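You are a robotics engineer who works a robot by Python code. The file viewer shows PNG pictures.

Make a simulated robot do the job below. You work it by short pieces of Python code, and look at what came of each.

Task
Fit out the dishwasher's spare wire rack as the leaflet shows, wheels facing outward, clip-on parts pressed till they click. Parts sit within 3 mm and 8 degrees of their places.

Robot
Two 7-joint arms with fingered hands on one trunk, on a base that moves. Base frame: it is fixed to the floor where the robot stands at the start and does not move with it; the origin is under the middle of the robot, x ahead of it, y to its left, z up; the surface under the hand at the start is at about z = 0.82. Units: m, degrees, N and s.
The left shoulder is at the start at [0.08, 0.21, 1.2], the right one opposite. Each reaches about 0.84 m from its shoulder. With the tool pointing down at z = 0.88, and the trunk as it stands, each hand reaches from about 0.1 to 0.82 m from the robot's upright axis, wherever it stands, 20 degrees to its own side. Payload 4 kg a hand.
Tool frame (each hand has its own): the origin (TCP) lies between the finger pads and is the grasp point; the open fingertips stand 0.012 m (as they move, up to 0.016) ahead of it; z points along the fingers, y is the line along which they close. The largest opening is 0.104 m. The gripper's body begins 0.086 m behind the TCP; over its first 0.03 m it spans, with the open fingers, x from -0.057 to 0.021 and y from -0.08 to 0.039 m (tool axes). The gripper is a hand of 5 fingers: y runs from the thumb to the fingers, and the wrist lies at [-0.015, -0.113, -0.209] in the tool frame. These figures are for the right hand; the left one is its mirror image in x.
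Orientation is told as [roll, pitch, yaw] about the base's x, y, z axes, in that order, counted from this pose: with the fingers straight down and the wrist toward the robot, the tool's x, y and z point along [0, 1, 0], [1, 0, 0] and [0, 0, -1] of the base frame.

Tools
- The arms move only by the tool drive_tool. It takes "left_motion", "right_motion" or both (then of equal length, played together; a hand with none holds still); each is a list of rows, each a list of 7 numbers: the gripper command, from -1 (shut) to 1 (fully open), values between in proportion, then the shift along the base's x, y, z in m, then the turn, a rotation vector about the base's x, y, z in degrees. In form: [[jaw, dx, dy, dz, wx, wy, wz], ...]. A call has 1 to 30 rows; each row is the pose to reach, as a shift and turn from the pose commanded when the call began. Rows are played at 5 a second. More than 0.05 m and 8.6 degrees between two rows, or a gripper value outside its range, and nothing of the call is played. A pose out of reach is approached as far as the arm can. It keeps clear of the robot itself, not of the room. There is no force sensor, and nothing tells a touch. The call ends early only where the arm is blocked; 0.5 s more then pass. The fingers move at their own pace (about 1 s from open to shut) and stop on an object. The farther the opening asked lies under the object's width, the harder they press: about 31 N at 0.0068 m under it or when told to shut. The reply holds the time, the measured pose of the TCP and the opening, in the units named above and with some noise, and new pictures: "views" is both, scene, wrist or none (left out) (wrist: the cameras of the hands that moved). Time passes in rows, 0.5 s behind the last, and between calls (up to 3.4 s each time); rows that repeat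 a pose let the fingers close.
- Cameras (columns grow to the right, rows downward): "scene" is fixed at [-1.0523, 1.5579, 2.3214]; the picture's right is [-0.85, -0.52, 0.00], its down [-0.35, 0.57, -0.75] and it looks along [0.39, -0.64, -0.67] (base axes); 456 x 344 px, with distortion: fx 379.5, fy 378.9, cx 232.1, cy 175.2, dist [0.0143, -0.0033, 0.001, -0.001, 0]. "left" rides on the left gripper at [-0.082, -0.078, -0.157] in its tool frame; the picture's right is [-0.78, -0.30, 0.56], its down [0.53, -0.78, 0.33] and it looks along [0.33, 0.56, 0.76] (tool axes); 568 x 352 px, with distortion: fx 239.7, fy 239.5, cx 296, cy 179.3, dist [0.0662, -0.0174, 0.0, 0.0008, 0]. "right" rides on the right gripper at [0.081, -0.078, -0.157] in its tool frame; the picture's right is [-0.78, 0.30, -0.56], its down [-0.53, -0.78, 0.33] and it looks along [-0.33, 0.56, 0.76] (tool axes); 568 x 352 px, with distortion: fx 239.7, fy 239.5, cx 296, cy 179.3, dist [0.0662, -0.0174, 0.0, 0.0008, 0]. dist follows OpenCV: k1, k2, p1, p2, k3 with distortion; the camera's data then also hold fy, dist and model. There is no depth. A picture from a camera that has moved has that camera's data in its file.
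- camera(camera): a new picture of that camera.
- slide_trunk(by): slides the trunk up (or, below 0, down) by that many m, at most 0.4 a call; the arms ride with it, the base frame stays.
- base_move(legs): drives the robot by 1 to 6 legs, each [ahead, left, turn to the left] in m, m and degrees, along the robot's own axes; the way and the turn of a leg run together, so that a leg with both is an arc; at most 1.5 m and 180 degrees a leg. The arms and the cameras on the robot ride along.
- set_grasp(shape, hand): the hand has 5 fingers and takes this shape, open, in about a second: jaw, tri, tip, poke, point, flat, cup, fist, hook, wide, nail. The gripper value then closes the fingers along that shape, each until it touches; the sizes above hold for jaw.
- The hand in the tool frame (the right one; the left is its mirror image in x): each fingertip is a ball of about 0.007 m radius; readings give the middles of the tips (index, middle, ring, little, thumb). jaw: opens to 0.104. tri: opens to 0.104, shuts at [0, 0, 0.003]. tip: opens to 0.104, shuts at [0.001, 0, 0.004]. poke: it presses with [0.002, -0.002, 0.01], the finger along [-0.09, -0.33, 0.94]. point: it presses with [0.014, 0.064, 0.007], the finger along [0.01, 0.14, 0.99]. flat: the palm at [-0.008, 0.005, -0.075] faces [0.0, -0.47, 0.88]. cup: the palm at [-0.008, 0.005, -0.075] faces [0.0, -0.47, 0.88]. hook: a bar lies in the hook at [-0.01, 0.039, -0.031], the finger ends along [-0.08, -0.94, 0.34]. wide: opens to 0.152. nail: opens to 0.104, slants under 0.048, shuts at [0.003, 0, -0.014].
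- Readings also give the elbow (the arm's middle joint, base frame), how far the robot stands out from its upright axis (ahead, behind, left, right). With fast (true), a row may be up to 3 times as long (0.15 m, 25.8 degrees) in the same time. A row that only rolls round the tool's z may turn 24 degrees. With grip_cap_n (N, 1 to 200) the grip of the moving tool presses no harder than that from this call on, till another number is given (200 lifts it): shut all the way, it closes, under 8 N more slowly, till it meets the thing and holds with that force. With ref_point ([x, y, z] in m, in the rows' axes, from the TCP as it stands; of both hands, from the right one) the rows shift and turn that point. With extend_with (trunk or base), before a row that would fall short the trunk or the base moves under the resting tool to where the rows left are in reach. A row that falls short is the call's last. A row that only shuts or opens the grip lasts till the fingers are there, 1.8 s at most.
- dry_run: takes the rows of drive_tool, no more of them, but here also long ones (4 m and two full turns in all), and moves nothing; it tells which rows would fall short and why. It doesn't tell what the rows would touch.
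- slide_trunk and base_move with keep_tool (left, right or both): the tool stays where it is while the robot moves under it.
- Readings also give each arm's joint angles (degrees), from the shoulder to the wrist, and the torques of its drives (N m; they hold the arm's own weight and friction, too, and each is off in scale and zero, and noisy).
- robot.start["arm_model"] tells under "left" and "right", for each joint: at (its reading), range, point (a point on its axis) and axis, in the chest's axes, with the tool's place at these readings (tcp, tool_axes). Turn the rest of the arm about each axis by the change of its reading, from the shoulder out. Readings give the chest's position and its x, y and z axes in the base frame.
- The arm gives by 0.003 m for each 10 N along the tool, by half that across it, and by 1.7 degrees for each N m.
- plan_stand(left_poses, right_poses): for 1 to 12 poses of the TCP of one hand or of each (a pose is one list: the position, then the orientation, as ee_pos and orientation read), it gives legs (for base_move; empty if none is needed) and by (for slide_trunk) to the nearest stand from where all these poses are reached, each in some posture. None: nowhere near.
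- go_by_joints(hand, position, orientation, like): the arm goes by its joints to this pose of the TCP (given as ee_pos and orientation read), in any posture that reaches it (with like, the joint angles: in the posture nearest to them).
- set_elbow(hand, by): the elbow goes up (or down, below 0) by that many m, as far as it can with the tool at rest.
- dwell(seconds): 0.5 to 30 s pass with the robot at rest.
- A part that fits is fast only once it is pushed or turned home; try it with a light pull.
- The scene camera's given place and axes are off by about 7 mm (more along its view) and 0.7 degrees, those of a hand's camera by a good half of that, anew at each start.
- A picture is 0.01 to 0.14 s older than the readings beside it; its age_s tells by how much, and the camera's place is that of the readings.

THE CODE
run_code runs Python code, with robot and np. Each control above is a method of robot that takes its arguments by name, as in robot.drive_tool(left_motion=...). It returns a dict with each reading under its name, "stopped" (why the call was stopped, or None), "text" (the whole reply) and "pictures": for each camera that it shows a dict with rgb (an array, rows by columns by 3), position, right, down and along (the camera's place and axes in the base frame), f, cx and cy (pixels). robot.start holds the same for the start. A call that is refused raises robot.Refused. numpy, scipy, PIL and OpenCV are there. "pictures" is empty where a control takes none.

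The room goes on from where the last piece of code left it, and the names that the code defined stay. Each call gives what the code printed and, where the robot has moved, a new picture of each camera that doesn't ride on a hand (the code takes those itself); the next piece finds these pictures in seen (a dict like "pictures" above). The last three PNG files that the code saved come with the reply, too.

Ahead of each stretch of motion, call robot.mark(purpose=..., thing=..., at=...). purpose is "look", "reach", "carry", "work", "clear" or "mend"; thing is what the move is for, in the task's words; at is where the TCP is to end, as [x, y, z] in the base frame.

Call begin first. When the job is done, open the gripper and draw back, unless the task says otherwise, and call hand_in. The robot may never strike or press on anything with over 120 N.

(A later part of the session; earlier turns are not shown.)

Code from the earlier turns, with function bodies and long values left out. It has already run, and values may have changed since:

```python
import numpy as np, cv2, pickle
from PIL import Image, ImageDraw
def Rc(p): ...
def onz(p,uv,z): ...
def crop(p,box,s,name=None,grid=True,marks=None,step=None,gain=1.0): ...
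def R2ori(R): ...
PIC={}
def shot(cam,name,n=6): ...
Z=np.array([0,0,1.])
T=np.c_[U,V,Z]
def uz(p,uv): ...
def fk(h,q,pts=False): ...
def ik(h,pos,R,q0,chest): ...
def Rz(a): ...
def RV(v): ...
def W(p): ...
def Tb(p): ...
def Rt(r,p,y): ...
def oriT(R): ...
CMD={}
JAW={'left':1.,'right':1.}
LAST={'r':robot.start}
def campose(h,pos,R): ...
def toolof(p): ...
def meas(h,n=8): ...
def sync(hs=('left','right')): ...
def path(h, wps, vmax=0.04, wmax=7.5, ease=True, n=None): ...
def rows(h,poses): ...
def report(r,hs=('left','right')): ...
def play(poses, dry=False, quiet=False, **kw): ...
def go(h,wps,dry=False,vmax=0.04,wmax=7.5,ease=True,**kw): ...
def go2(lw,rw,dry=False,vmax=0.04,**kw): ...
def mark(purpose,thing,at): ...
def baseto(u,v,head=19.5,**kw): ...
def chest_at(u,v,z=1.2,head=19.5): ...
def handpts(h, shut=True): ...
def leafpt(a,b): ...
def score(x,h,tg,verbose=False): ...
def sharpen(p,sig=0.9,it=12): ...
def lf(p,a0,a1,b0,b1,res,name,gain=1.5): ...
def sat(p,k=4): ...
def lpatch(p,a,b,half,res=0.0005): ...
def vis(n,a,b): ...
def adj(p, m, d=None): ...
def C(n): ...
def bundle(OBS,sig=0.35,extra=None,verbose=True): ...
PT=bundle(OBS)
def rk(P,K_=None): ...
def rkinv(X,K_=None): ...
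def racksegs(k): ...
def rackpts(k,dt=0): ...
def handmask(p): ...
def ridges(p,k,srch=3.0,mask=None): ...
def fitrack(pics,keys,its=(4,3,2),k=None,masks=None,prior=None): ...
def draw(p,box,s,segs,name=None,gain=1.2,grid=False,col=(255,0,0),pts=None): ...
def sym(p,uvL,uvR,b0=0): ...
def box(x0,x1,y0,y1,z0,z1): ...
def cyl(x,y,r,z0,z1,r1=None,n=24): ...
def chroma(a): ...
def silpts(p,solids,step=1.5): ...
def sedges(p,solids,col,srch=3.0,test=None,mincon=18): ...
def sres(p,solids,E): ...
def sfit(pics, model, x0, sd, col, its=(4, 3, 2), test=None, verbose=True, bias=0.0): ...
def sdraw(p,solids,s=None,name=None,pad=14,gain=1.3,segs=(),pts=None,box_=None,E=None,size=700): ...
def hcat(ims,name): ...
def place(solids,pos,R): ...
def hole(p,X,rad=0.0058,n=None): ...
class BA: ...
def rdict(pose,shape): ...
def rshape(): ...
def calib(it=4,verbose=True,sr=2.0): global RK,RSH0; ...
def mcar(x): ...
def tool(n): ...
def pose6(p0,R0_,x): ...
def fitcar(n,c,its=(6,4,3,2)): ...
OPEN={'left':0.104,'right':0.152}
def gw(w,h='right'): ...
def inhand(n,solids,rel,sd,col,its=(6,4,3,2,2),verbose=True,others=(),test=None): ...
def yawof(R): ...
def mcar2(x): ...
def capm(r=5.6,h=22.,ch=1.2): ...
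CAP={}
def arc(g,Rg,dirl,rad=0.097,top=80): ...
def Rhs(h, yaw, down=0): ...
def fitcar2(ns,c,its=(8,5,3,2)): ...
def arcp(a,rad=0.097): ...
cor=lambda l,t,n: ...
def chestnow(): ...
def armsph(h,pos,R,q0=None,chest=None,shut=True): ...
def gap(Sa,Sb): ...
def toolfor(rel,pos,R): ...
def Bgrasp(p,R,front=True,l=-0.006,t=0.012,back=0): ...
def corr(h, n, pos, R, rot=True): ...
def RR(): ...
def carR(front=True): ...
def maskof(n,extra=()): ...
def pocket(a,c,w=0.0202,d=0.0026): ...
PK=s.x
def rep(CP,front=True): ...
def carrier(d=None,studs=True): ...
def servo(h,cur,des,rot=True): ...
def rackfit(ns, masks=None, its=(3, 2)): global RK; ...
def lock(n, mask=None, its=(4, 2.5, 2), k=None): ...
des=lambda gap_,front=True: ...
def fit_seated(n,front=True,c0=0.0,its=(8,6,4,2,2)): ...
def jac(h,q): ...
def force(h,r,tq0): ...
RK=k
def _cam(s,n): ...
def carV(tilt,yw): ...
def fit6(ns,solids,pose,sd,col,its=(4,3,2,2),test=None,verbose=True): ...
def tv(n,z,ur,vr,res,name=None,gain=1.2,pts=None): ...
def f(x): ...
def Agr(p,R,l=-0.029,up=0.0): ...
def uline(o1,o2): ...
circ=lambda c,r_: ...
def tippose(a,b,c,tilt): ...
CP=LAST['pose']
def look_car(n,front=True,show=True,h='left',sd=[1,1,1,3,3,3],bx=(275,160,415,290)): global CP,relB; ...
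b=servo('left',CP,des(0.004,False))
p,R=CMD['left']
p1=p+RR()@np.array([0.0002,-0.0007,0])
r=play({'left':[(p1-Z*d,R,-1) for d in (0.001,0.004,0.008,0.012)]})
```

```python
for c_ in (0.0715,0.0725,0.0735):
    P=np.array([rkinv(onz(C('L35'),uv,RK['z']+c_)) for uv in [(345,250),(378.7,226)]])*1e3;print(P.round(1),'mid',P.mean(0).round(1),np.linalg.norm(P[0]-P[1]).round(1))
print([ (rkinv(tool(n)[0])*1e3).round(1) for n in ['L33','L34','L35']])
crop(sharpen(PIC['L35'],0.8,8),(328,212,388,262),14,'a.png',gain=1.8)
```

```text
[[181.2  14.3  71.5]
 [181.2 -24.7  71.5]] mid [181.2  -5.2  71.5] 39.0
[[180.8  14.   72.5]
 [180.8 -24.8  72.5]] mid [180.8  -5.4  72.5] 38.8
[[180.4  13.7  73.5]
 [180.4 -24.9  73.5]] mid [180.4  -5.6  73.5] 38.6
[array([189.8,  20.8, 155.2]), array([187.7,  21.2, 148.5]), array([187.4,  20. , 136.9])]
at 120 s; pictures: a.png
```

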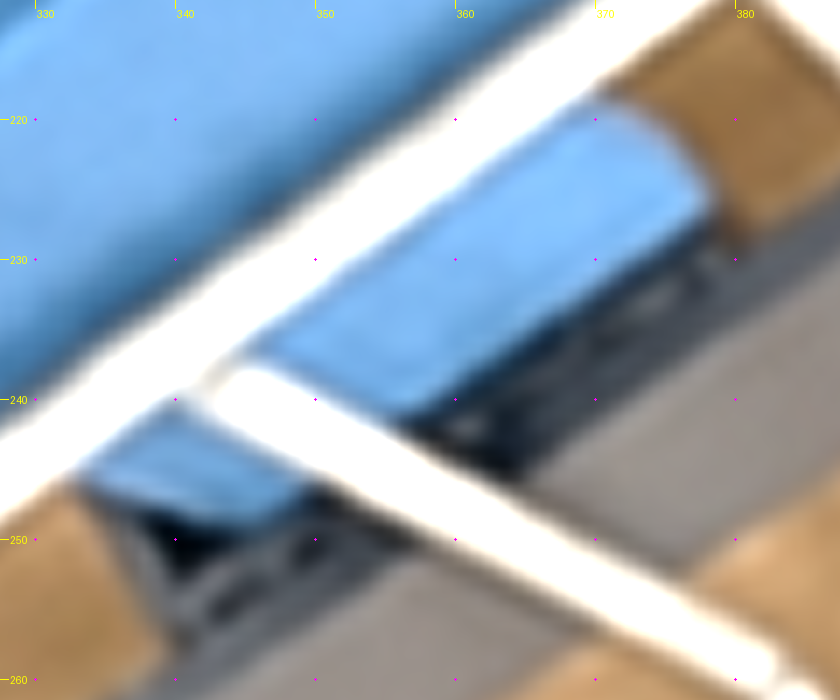

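```python
p,R=CMD['left'];p1=p+RR()@np.array([0.0024,0.002,0.0045])
r=play({'left':[(p+Z*0.004,R,-1),(p1,R,-1)]});print(r['left_fingertips'])
look_car('L36',False,sd=[1,0.3,0.5,2,2,2],show=False);print((rkinv(tool('L36')[0])*1e3).round(1))
draw(sharpen(C('L36'),0.8,8),(328,212,388,262),14,[pocket(-PK[0],PK[1],PK[2],PK[3])],'a.png',gain=1.8,grid=True,col=(0,255,0))
```

```text
t 121.2 stopped None base [0.1409, 0.0499, 19.9] chest [0.1397, 0.0528, 1.1971]
  left uvz [0.865  0.34   0.9622] ori [-0.5 -4.5 -4.6] err [-0.7  1.2  1.4] [ 0.  -0.2 -0.2] w 0.0028 elb [0.438 0.411 1.129] 
    q [39.3, 77.9, -71.3, 48.2, 68.1, -53.7, 1.2] tq [-2.12, 19.05, 4.84, 1.19, 0.01, 0.71, 0.03]
[[-0.007, 0.0055, 0.0031], [0.0104, 0.0052, 0.0033], [0.0271, 0.002, -0.0002], [0.0432, 0.0018, -0.0118], [0.0001, -0.0107, 0.0019]]
lock L36 146 med 0.12 [ 3.1 -0.8 -1.2] [-0.23  0.41  0.1 ]
n [143] med 0.1 x [ 0.06 -0.08 -0.43  1.23  1.11  1.37] sd [0.09 0.29 0.16 0.2  0.19 0.28]
tongue tip in rack [188.4  -1.4  70. ] rot err [-2.3 -0.8 -0.7]
in hand [-21.6  -0.1  16.7] [[0.991, 0.029, 0.131], [-0.133, 0.05, 0.99], [0.022, -0.998, 0.053]]
[189.7  22.5 140.8]
at 121 s; pictures: scene, a.png
```

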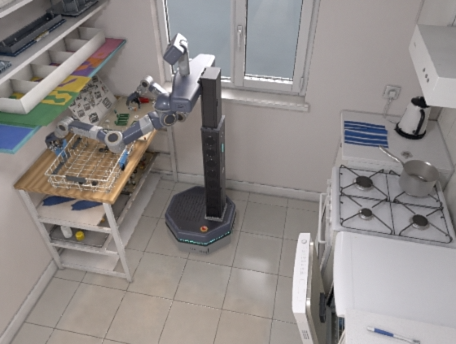

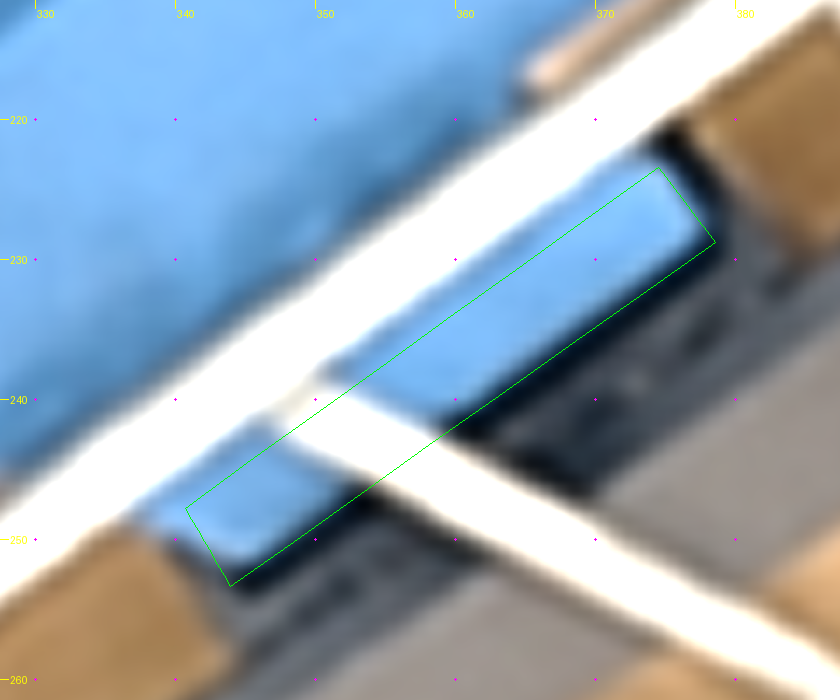

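```python
p,R=CMD['left'];p1=p+RR()@np.array([0.0005,0.0001,0])
r=play({'left':[(p1-Z*d,R,-1) for d in (0.001,0.004,0.008)]});print(r['left_fingertips'])
look_car('L37',False,sd=[1,0.3,0.5,2,2,2],show=False);print((rkinv(tool('L37')[0])*1e3).round(1))
draw(sharpen(C('L37'),0.8,8),(300,190,400,270),9,[pocket(-PK[0],PK[1],PK[2],PK[3])],'a.png',gain=1.6,grid=True,col=(0,255,0))
```

```text
t 122.1 stopped None base [0.1409, 0.05, 19.9] chest [0.1385, 0.0532, 1.197]
  left uvz [0.8648 0.3393 0.9576] ori [-0.5 -4.6 -4.5] err [-1.4  0.4  4.8] [ 0.  -0.3 -0.1] w 0.0028 elb [0.435 0.414 1.122] 
    q [39.1, 77.3, -71.2, 47.7, 67.8, -53.0, 0.9] tq [-3.79, 15.53, 3.36, 1.12, 0.12, 0.33, -0.02]
[[-0.007, 0.0055, 0.0031], [0.0104, 0.0052, 0.0033], [0.0271, 0.002, -0.0002], [0.0432, 0.0018, -0.0118], [0.0001, -0.0107, 0.0019]]
lock L37 145 med 0.11 [4.1 2.1 0.2] [-0.17  0.36  0.11]
n [149] med 0.15 x [-0.53  0.16  0.67  1.    0.49 -2.5 ] sd [0.12 0.28 0.17 0.21 0.22 0.31]
tongue tip in rack [188.7  -3.8  64.7] rot err [-4.9  0.1 -0.2]
in hand [-22.    0.7  16.6] [[0.988, 0.074, 0.139], [-0.144, 0.061, 0.988], [0.065, -0.995, 0.071]]
[190.1  23.1 135.2]
at 122 s; pictures: scene, a.png
```

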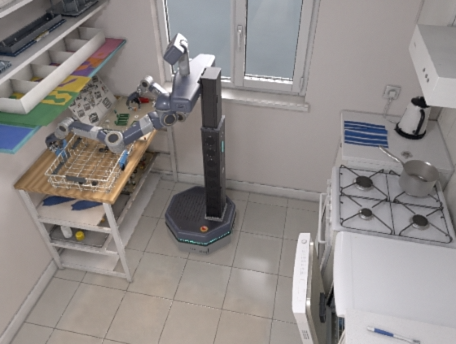

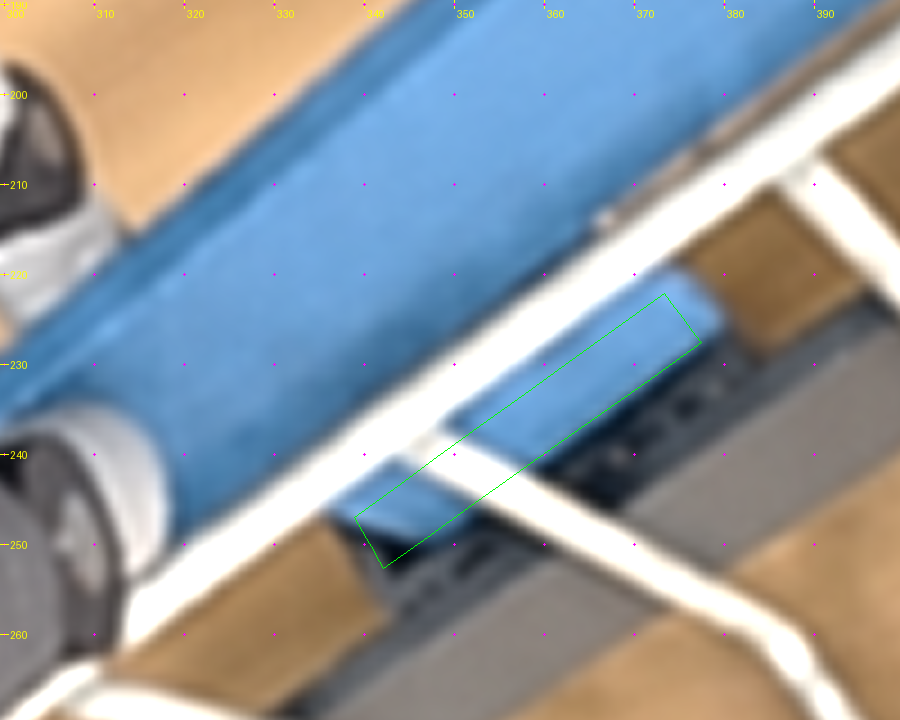

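```python
p,R=CMD['left'];R2_=RV(RR()[:,0]*2.2)@R;p1=p+RR()@np.array([0.0004,0.0003,0.0045])
r=play({'left':[(p+Z*0.004,R,-1),(p1,R2_,-1)]});print(r['left_fingertips'])
look_car('L38',False,sd=[1,0.3,0.5,2,2,2],show=False);print((rkinv(tool('L38')[0])*1e3).round(1))
draw(sharpen(C('L38'),0.8,8),(328,212,388,262),14,[pocket(-PK[0],PK[1],PK[2],PK[3])],'a.png',gain=1.8,grid=True,col=(0,255,0))
```

```text
t 123.0 stopped None base [0.1409, 0.0499, 19.9] chest [0.14, 0.0518, 1.1978]
  left uvz [0.865  0.339  0.9585] ori [ 1.4 -4.4 -4.7] err [-1.6 -0.2  1.2] [-0.3 -0.4 -0.1] w 0.0025 elb [0.437 0.409 1.128] 
    q [38.9, 77.8, -72.1, 48.6, 66.0, -53.5, 2.3] tq [-2.33, 18.71, 3.97, 1.16, -0.28, 0.65, 0.04]
[[-0.0059, 0.0063, 0.0038], [0.0104, 0.0052, 0.0033], [0.0271, 0.002, -0.0002], [0.0432, 0.0018, -0.0118], [0.0001, -0.0107, 0.0019]]
lock L38 143 med 0.11 [ 4.3  0.  -0.4] [-0.24  0.35  0.11]
n [154] med 0.13 x [0.44 0.11 0.4  0.85 1.88 0.29] sd [0.09 0.28 0.18 0.21 0.19 0.23]
tongue tip in rack [188.5  -1.9  66.2] rot err [-2.6  0.9  1.6]
in hand [-21.5   1.   16.5] [[0.983, 0.071, 0.17], [-0.176, 0.077, 0.981], [0.057, -0.994, 0.088]]
[190.2  21.9 137.5]
at 123 s; pictures: scene, a.png
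```

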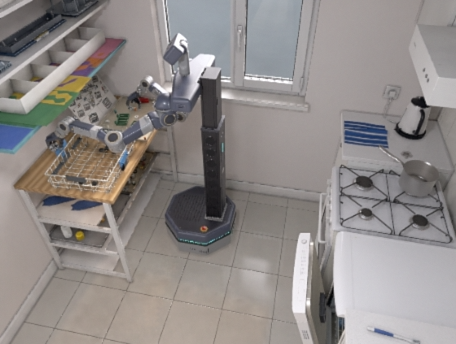

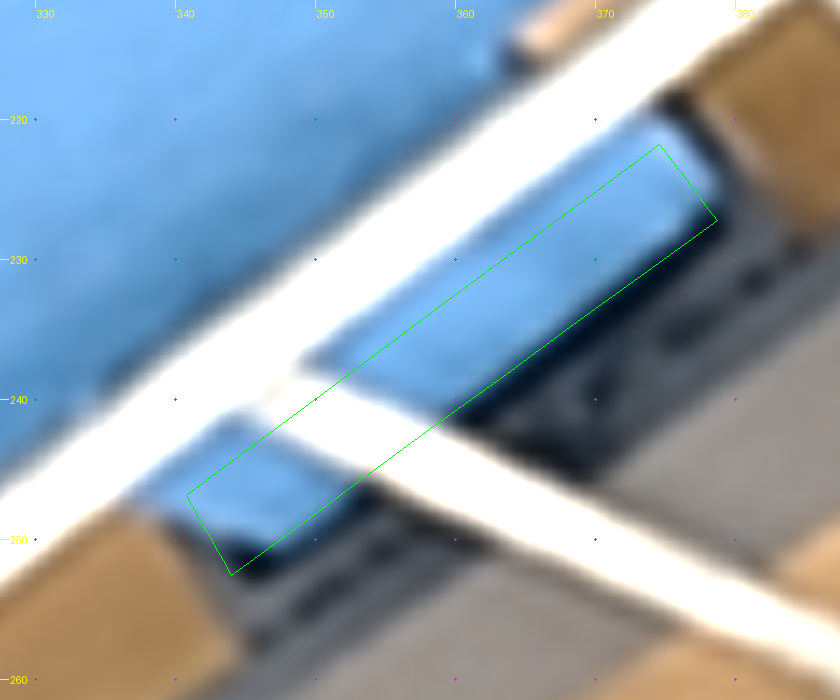

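```python
p,R=CMD['left'];tip=CP[0]-CP[1][:,1]*0.0544+(p-tool('L38')[0]);dR=RV(RR()@np.array([2.0,0,-1.6]))
p1=tip+dR@(p-tip)+RR()@np.array([0.0006,0.0016,0.002]);R2_=dR@R
r=play({'left':[(p+Z*0.0025,R,-1),(p1,R2_,-1)]});print(r['left_fingertips'])
look_car('L39',False,sd=[1,0.3,0.5,2,2,2],show=False);print((rkinv(tool('L39')[0])*1e3).round(1))
draw(sharpen(C('L39'),0.8,8),(328,212,388,262),14,[pocket(-PK[0],PK[1],PK[2],PK[3])],'a.png',gain=1.8,grid=True,col=(0,255,0))
```

```text
t 123.8 stopped None base [0.1409, 0.0499, 19.9] chest [0.1403, 0.0519, 1.1978]
  left uvz [0.865  0.3387 0.9606] ori [ 3.7 -3.9 -6.4] err [-2.9  0.4  0.6] [ 0.1 -0.2 -0.1] w 0.0023 elb [0.443 0.411 1.133] 
    q [38.3, 78.5, -72.6, 48.4, 65.3, -54.0, 0.9] tq [-2.0, 19.12, 4.39, 1.59, -0.14, 0.81, 0.05]
[[-0.0045, 0.0057, 0.0051], [0.0104, 0.0052, 0.0033], [0.0267, 0.0018, -0.0011], [0.0432, 0.0018, -0.0118], [0.0001, -0.0107, 0.0019]]
lock L39 144 med 0.12 [ 2.8  0.5 -0.2] [-0.21  0.39  0.06]
n [143] med 0.09 x [ 0.69 -0.03 -0.25  0.18  0.66  2.43] sd [0.09 0.28 0.18 0.21 0.24 0.33]
tongue tip in rack [188.4   4.2  67.6] rot err [2.3 1.2 0.7]
in hand [-20.9   0.7  16.6] [[0.983, 0.03, 0.181], [-0.183, 0.087, 0.979], [0.014, -0.996, 0.092]]
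[191.3  21.7 139.8]
at 124 s; pictures: scene, a.png
```

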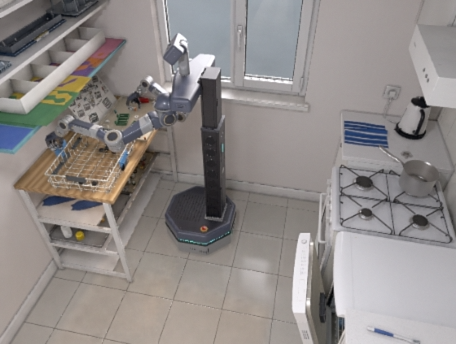

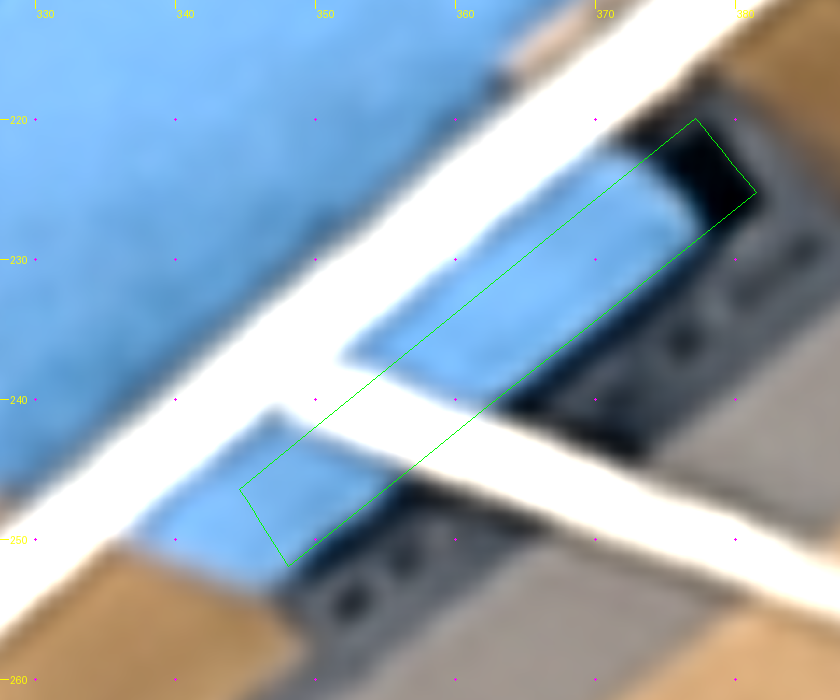

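```python
p,R=CMD['left'];p1=p+RR()@np.array([0.0003,-0.0036,0.0003])
r=play({'left':[(p1,R,-1)]},quiet=True)
look_car('L40',False,sd=[1,0.3,0.5,2,2,2],show=False);print((rkinv(tool('L40')[0])*1e3).round(1))
draw(sharpen(C('L40'),0.8,8),(328,212,388,262),12,[pocket(-PK[0],PK[1],PK[2],PK[3])],'a.png',gain=1.8,grid=True,col=(0,255,0))
```

```text
lock L40 139 med 0.11 [ 2.1 -1.  -0.4] [-0.26  0.4   0.11]
n [158] med 0.19 x [ 0.42 -0.18 -1.14  2.32 -1.17  1.37] sd [0.09 0.28 0.18 0.2  0.23 0.32]
tongue tip in rack [186.1   2.   67.8] rot err [ 3.7  3.5 -0.4]
in hand [-20.7  -0.6  16.7] [[0.987, 0.014, 0.16], [-0.161, 0.131, 0.978], [-0.008, -0.991, 0.132]]
[192.2  17.9 140. ]
at 124 s; pictures: scene, a.png
```

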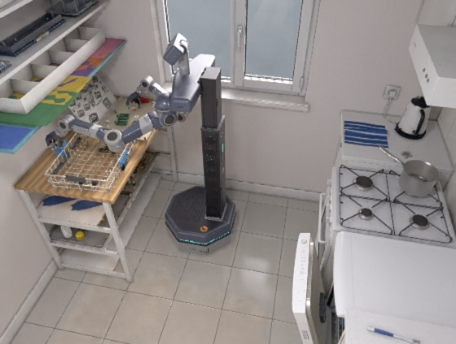

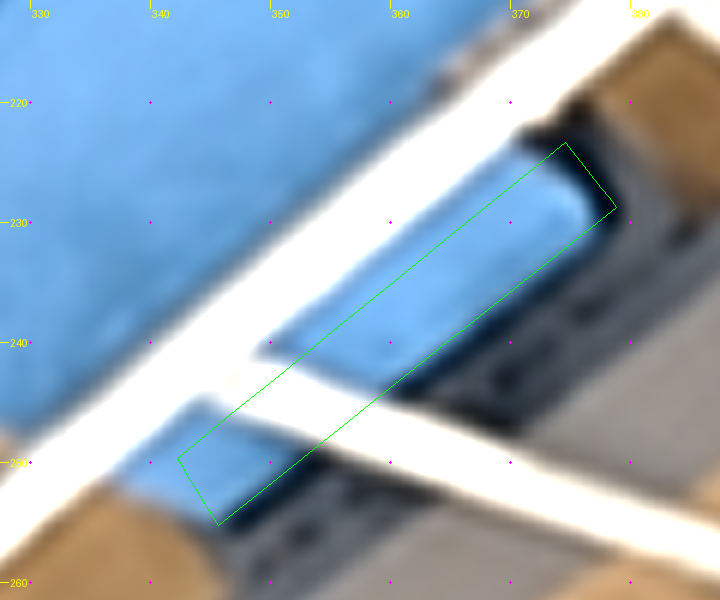

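```python
p,R=CMD['left'];p1=p+RR()@np.array([-0.0008,-0.0012,0])
r=play({'left':[(p1,R,-1),(p1-Z*0.002,R,-1),(p1-Z*0.005,R,-1)]})
look_car('L41',False,sd=[1,0.3,0.5,2,2,2],show=False);print((rkinv(tool('L41')[0])*1e3).round(1))
draw(sharpen(C('L41'),0.8,8),(328,212,388,262),12,[pocket(-PK[0],PK[1],PK[2],PK[3])],'a.png',gain=1.8,grid=True,col=(0,255,0))
```

```text
t 125.4 stopped None base [0.1409, 0.0499, 19.9] chest [0.1403, 0.0521, 1.1978]
  left uvz [0.8652 0.3332 0.9572] ori [ 3.8 -4.  -6.5] err [-2.5 -0.3  1.9] [ 0.2 -0.3 -0.2] w 0.0022 elb [0.443 0.408 1.129] 
    q [38.2, 77.9, -72.8, 49.2, 64.5, -53.7, 2.0] tq [-1.52, 18.33, 4.52, 1.57, -0.27, 0.84, 0.09]
lock L41 144 med 0.13 [3.3 0.2 0.8] [-0.18  0.43  0.08]
n [145] med 0.17 x [-0.25  0.25  1.24 -4.96  0.15 -0.37] sd [0.11 0.28 0.19 0.22 0.21 0.25]
tongue tip in rack [190.3   0.3  63.5] rot err [ 3.1 -1.5 -0.4]
in hand [-20.7   0.7  16.6] [[0.986, 0.006, 0.164], [-0.164, 0.045, 0.985], [-0.002, -0.999, 0.046]]
[190.5  17.  135.6]
at 125 s; pictures: scene, a.png
```

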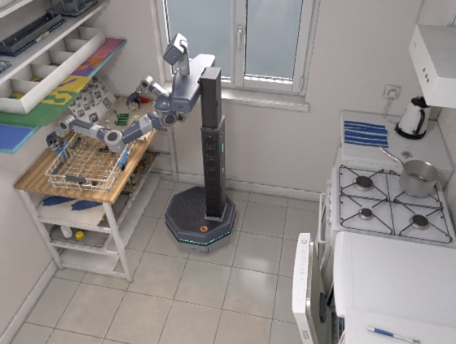

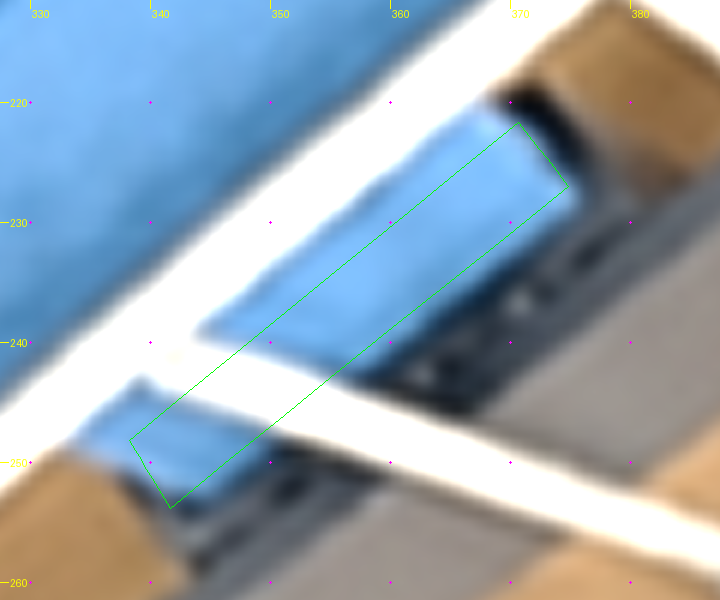

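```python
p,R=CMD['left'];R2_=RV(RR()[:,0]*-1.0)@R;p1=p+RR()@np.array([-0.001,0.001,0])
r=play({'left':[(p-Z*0.002,R,-1),(p1-Z*0.005,R2_,-1)]})
look_car('L42',False,sd=[1,0.3,0.5,2,2,2],show=False);print((rkinv(tool('L42')[0])*1e3).round(1))
draw(sharpen(C('L42'),0.8,8),(290,160,410,270),7,[pocket(-PK[0],PK[1],PK[2],PK[3])],'a.png',gain=1.5,grid=True,col=(0,255,0))
```

```text
t 126.2 stopped None base [0.1409, 0.0499, 19.9] chest [0.1402, 0.0522, 1.1978]
  left uvz [0.8643 0.3347 0.9517] ori [ 2.9 -4.2 -6.3] err [-2.3  0.2  1.4] [ 0.2 -0.4 -0. ] w 0.0022 elb [0.439 0.412 1.125] 
    q [38.6, 77.1, -72.3, 49.1, 65.0, -53.1, 1.3] tq [-1.73, 18.56, 4.37, 1.84, -0.21, 0.67, 0.09]
lock L42 143 med 0.12 [2.9 0.8 0.2] [-0.23  0.41  0.13]
n [115] med 0.1 x [ 0.15 -0.02 -0.13  0.57 -0.17  0.08] sd [0.1  0.28 0.17 0.18 0.21 0.26]
tongue tip in rack [188.9   0.5  58.9] rot err [ 2.2 -1.  -0.6]
in hand [-20.6   0.6  16.6] [[0.987, 0.006, 0.161], [-0.161, 0.055, 0.985], [-0.003, -0.998, 0.055]]
[189.6  18.2 130.7]
at 126 s; pictures: scene, a.png
```

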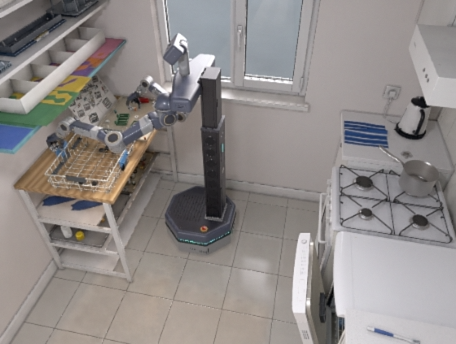

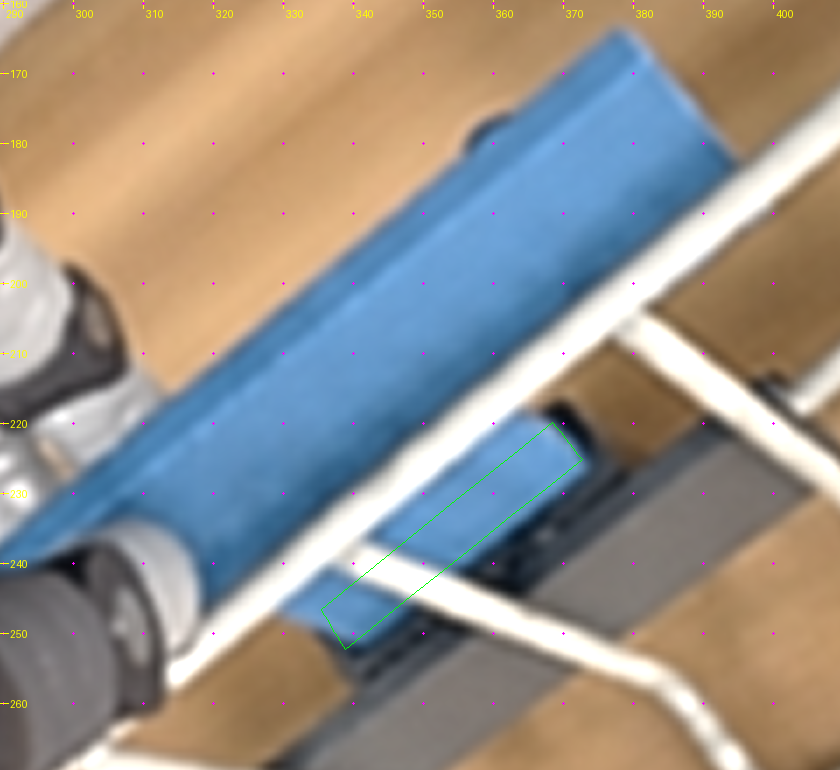

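```python
p,R=CMD['left'];p1=p-Z*0.003;jo=gw(0.016,'left')
r=play({'left':[(p1,R,-1),(p1,R,jo),(p1,R,jo)]},quiet=True)
Rp=RV(W([0,0.3,0]))@Rt(0,0,RK['yaw']);q=p1+RR()@np.array([-0.015,-0.021,0]);q[2]=RK['z']+0.133-0.0015
mark('work','wheel carrier',q-Z*0.015)
r=go('left',[(p1+Z*0.018,R,jo),(q+Z*0.010,Rp,jo),(q,Rp,jo)],vmax=0.012);print(r['left_fingertips']);tq0=r['left_joint torques']
n='L43';shot('left',n,10);lock(n,maskof(n,[rk(box(0.172,0.2,-0.06,0.06,0.035,0.13))]));CP=fit_seated(n,False,0.001,its=(6,4,2,2));tp,tR=tool(n);print('tips',(rkinv(tp+np.array(r['left_fingertips'])@tR.T)*1e3).round(1))
sdraw(C(n),place(carrier(),*CP),box_=(265,160,405,290),s=6,name='a.png')
```

```text
t 129.3 stopped None base [0.1409, 0.0499, 19.9] chest [0.1403, 0.052, 1.1981]
  left uvz [0.8513 0.3129 0.9535] ori [0.1 0.3 3.6] err [-1.8  0.4  1.6] [ 0.1  0.  -0.3] w 0.0163 elb [0.447 0.406 1.134] 
    q [36.9, 78.7, -75.1, 52.3, 60.4, -59.4, 19.2] tq [-2.5, 18.57, 4.5, 0.42, -0.24, 0.72, -0.02]
[[-0.0053, 0.0149, 0.0042], [0.011, 0.0146, 0.0033], [0.0276, 0.0149, -0.0002], [0.0427, 0.0186, -0.0122], [0.0, -0.016, 0.0032]]
lock L43 169 med 0.14 [ 2.8  0.5 -0.5] [-0.19  0.31  0.12]
n [63] med 0.09 x [ 0.42 -2.02 -0.19  0.23  0.17 -0.76] sd [0.36 1.85 0.66 1.88 0.43 0.86]
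above seat mm -1.0
tips [[188.8  -8.8 126.9]
 [188.5   7.5 127.8]
 [188.9  24.1 131.4]
 [192.8  39.2 143.3]
 [157.9  -3.5 128.3]]
at 129 s; pictures: scene, a.png
```

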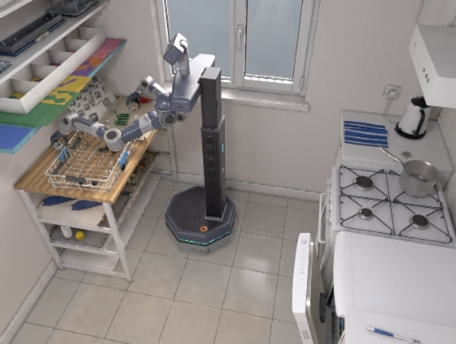

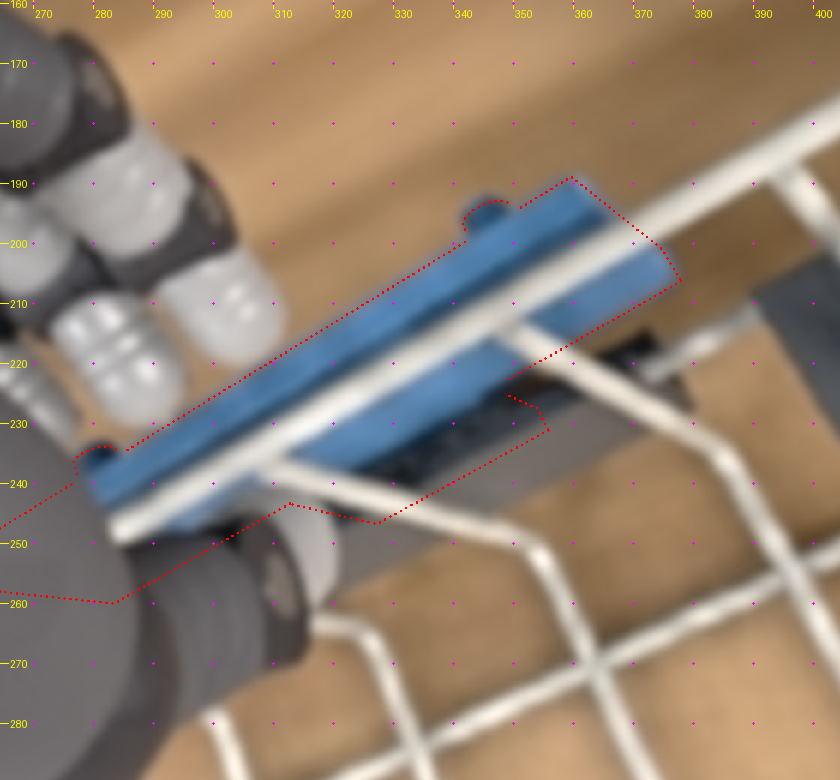

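```python
p,R=CMD['left'];p=p-RR()[:,0]*0.0003
r=play({'left':[(p-Z*d,R,jo) for d in (0.005,0.009,0.012)]},quiet=True);print(Tb(r['left_ee_pos']).round(4),force('left',r,tq0))
shot('left','L44',10)
r=play({'left':[(p-Z*d,R,jo) for d in (0.015,0.018,0.021)]});print(force('left',r,tq0),r['left_fingertips'])
shot('left','L45',10)
for n in ['L44','L45']:
    lock(n,maskof(n,[rk(box(0.172,0.2,-0.06,0.06,0.035,0.13))]));CP=fit_seated(n,False,0.0,its=(4,2,2));print((rkinv(tool(n)[0])*1e3).round(1))
hcat([crop(PIC[n],(275,170,385,260),6.3,gain=1.3) for n in ['L44','L45']],'a.png')
```

```text
[0.8511 0.3131 0.9409] [1.6 0.3 1.8]
t 132.0 stopped None base [0.1409, 0.05, 19.9] chest [0.1382, 0.0505, 1.1981]
  left uvz [0.8533 0.312  0.9397] ori [ 0.2 -0.7  3.5] err [ 0.5 -0.5  8.8] [ 0.2 -1.  -0.4] w 0.0175 elb [0.444 0.403 1.124] 
    q [36.6, 77.0, -75.2, 51.6, 58.9, -57.2, 19.2] tq [-2.95, 10.4, 1.01, -0.45, 0.36, -1.06, -0.07]
[ 2.3  1.5 12.7] [[-0.0053, 0.0149, 0.0042], [0.0117, 0.0132, 0.002], [0.0276, 0.0149, -0.0002], [0.0427, 0.0186, -0.0122], [0.0, -0.016, 0.0032]]
lock L44 156 med 0.14 [ 2.6  0.3 -0.4] [-0.28  0.34  0.06]
n [52] med 0.06 x [ 0.52 -1.87 -0.22  0.31  0.24 -0.9 ] sd [0.31 1.71 0.66 1.68 0.43 0.75]
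above seat mm -1.9
[174.1  -3.3 120.4]
lock L45 154 med 0.14 [1.4 1.9 1.3] [-0.12  0.34  0.1 ]
n [55] med 0.06 x [ 0.56 -2.56 -0.23 -0.07  0.08 -1.08] sd [0.29 1.66 0.66 1.62 0.41 0.71]
above seat mm -2.6
[175.3  -3.7 118.4]
at 132 s; pictures: scene, a.png
```

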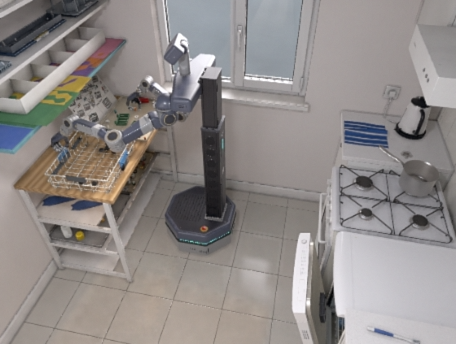

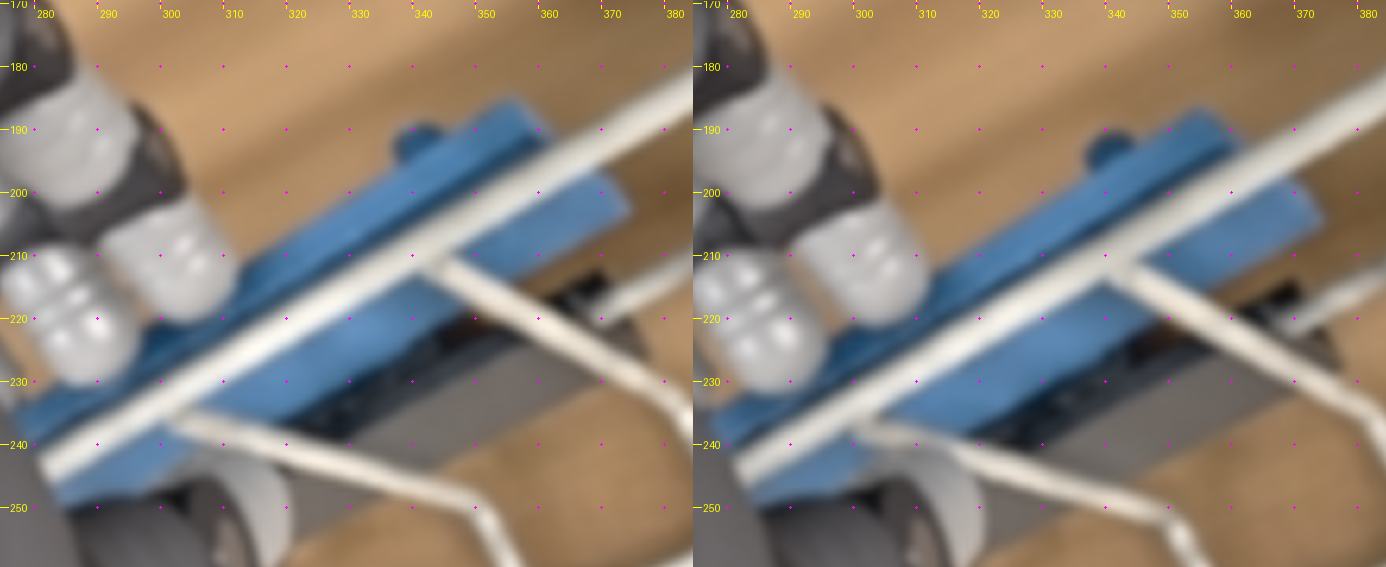

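```python
shot('scene','S2');shot('left','L46');shot('right','R30')
crop(PIC['S2'],(130,30,390,250),4,'a.png',grid=False)
crop(PIC['L46'],(0,0,568,352),2,'b.png',grid=False)
crop(PIC['R30'],(0,0,568,352),2,'c.png',grid=False)
print(RK); print(CMD['left'][0]@T, oriT(CMD['left'][1]), CMD['right'][0]@T, oriT(CMD['right'][1]), JAW, OPEN)
print(PT.keys(), CAP)
report(LAST['r'])
```

```text
{'u': np.float64(0.6785122321089938), 'v': np.float64(0.30560266994973934), 'z': np.float64(0.8204125969646323), 'yaw': np.float64(3.8837645023269545), 'pa': np.float64(0.0751612886420104), 'pb': np.float64(0.03992637904219625), 'z1': 0.009085207495969392, 'z2': np.float64(0.005345805147070221), 'A': np.float64(0.1764949821890699), 'B': np.float64(0.21804942021989154), 'H': np.float64(0.11179589295551888), 'A2': np.float64(0.17623924222416887), 'B2': np.float64(0.21782713788566302), 'H2': np.float64(0.05968478335596979), 'Av': np.float64(0.1736817782418502), 'Bv': np.float64(0.21492797100663294), 'at': np.float64(-0.12869386055721702), 'hT': 0.094, 'hS': 0.064}
[0.85275151 0.31246019 0.9309126 ] [0.  0.3 3.9] [ 0.64589787 -0.23415194  0.9       ] [-0.  0. -0.] {'left': -0.6923076923076923, 'right': -0.19230769230769218} {'left': 0.104, 'right': 0.104}
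dict_keys(['w1', 'w2', 'w3', 'sA1', 'sA2', 'sB1', 'sB2', 'tA1', 'tA2', 'tA3', 'tA4', 'tA5', 'tA6', 'tA7', 'tA8', 'tB1', 'tB2', 'tB3', 'tB4', 'tB5', 'tB6', 'tB7', 'tB8', 'c1a', 'c1b', 'c1c', 'c1d', 'c1e', 'c1f', 'c2a', 'noz', 'lf0', 'lf1', 'lf3', 'lf5', 'lf6', 'lf7', 'lf8', 'lf9', 'lf10', 'lf11', 'lf12', 'lf13', 'lf14', 'lf15', 'lf17', 'lf18', 'lf19', 'g-3,0', 'g-3,-1', 'g-2,0', 'g-2,-1', 'g-1,0', 'g-1,-1', 'g0,0', 'g0,-1', 'g-5,-1', 'g-4,2', 'g-4,1', 'w4']) {'o1': array([492.85745987,  -5.5565335 , 822.50283823,   5.97693778,
        22.47676655]), 'o2': array([736.3229813 ,   7.08893226, 823.28374032,   5.10041378,
        23.35378681]), 'o3': array([ 676.28501794, -315.64584131,  823.12019488,    5.29179962,
         23.41653839]), 'o4': array([ 683.19865408, -377.52601867,  821.78369852,    5.83138468,
         22.19433251]), 't1': array([ 534.28569285, -242.38294384,  821.4280507 ,    6.26814648,
         22.01929044]), 't2': array([ 815.28446453, -258.47589444,  826.0041022 ,    5.63563904,
         22.52137956]), 't3': array([ 781.44278824, -458.91004929,  822.0691631 ,    6.23312688,
         22.88747392]), 't4': array([ 558.91357961, -412.13354939,  822.12444348,    5.15644981,
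         17.86328977])}
t 132.0 stopped None base [0.1409, 0.05, 19.9] chest [0.1382, 0.0505, 1.1981]
  left uvz [0.8533 0.312  0.9397] ori [ 0.2 -0.7  3.5] err [ 0.5 -0.5  8.8] [ 0.2 -1.  -0.4] w 0.0175 elb [0.444 0.403 1.124] 
    q [36.6, 77.0, -75.2, 51.6, 58.9, -57.2, 19.2] tq [-2.95, 10.4, 1.01, -0.45, 0.36, -1.06, -0.07]
  right uvz [ 0.6461 -0.2326  0.899 ] ori [0.2 0.1 0.1] err [ 0.2  1.5 -1. ] [0.2 0.1 0.1] w 0.0423 elb [ 0.308 -0.237  0.908] 
    q [17.1, 20.0, -10.7, 108.3, 7.2, -90.9, -3.0] tq [0.47, 10.13, -0.48, 3.41, -0.04, 0.52, 0.24]
at 132 s; pictures: a.png, b.png, c.png
```

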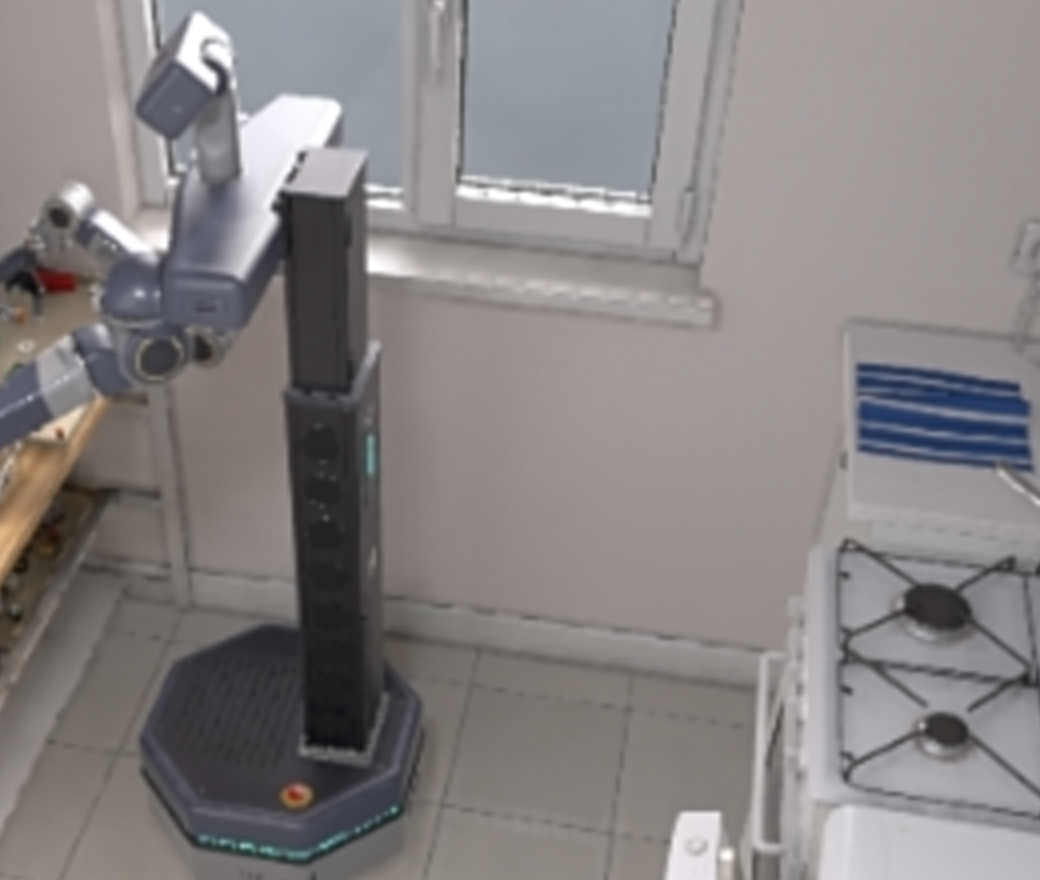

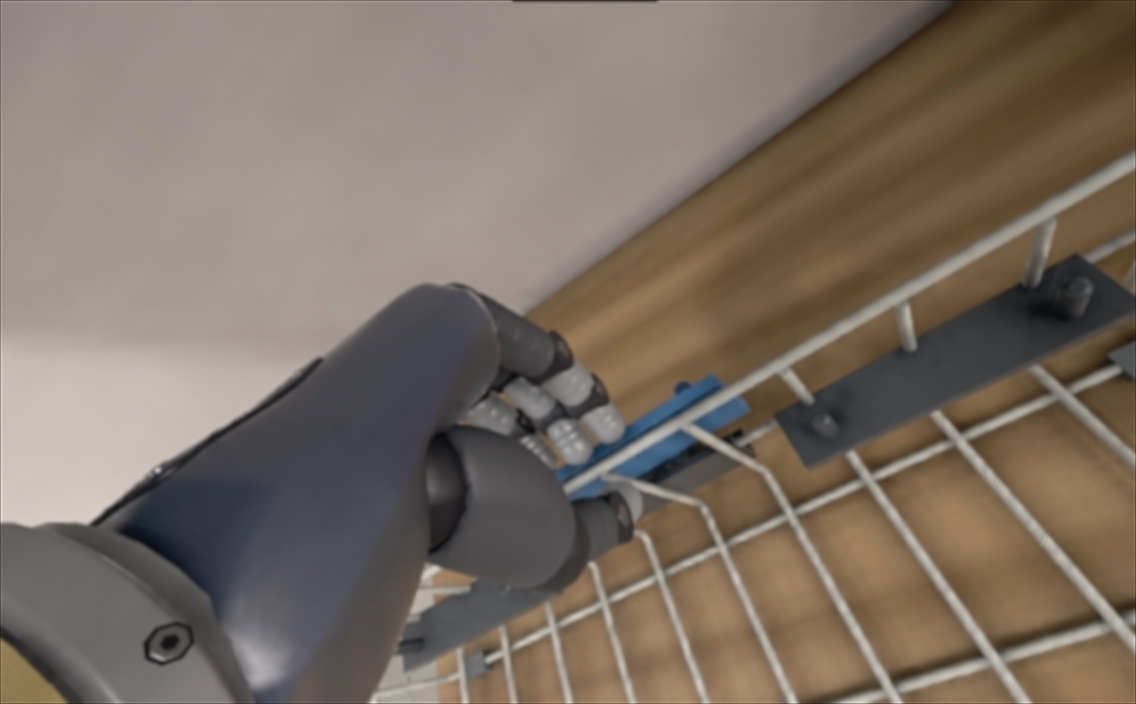

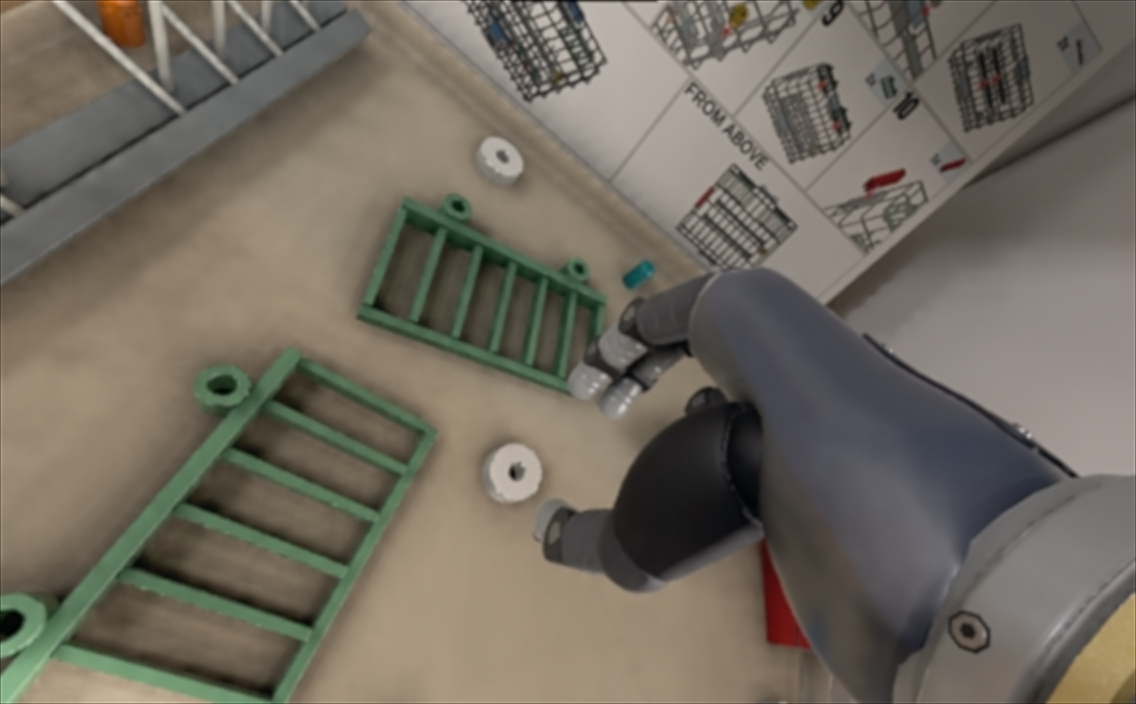

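```python
crop(PIC['S2'],(0,0,456,344),2.5,'a.png',grid=False)
crop(PIC['S2'],(0,60,200,260),5,'b.png',grid=False)
ims=[]
for n in ['R1','R2','R3','R4','R5','R6','R7','R8','R9']:
    ims.append(crop(PIC[n],(0,0,568,352),0.75,None,grid=False)); ImageDraw.Draw(ims[-1]).text((3,3),n,fill=(255,0,0))
o=Image.new('RGB',(426*3,264*3))
for i,m in enumerate(ims): o.paste(m,(426*(i%3),264*(i//3)))
o.save('c.png')
```

```text
at 132 s; pictures: a.png, b.png, c.png
```

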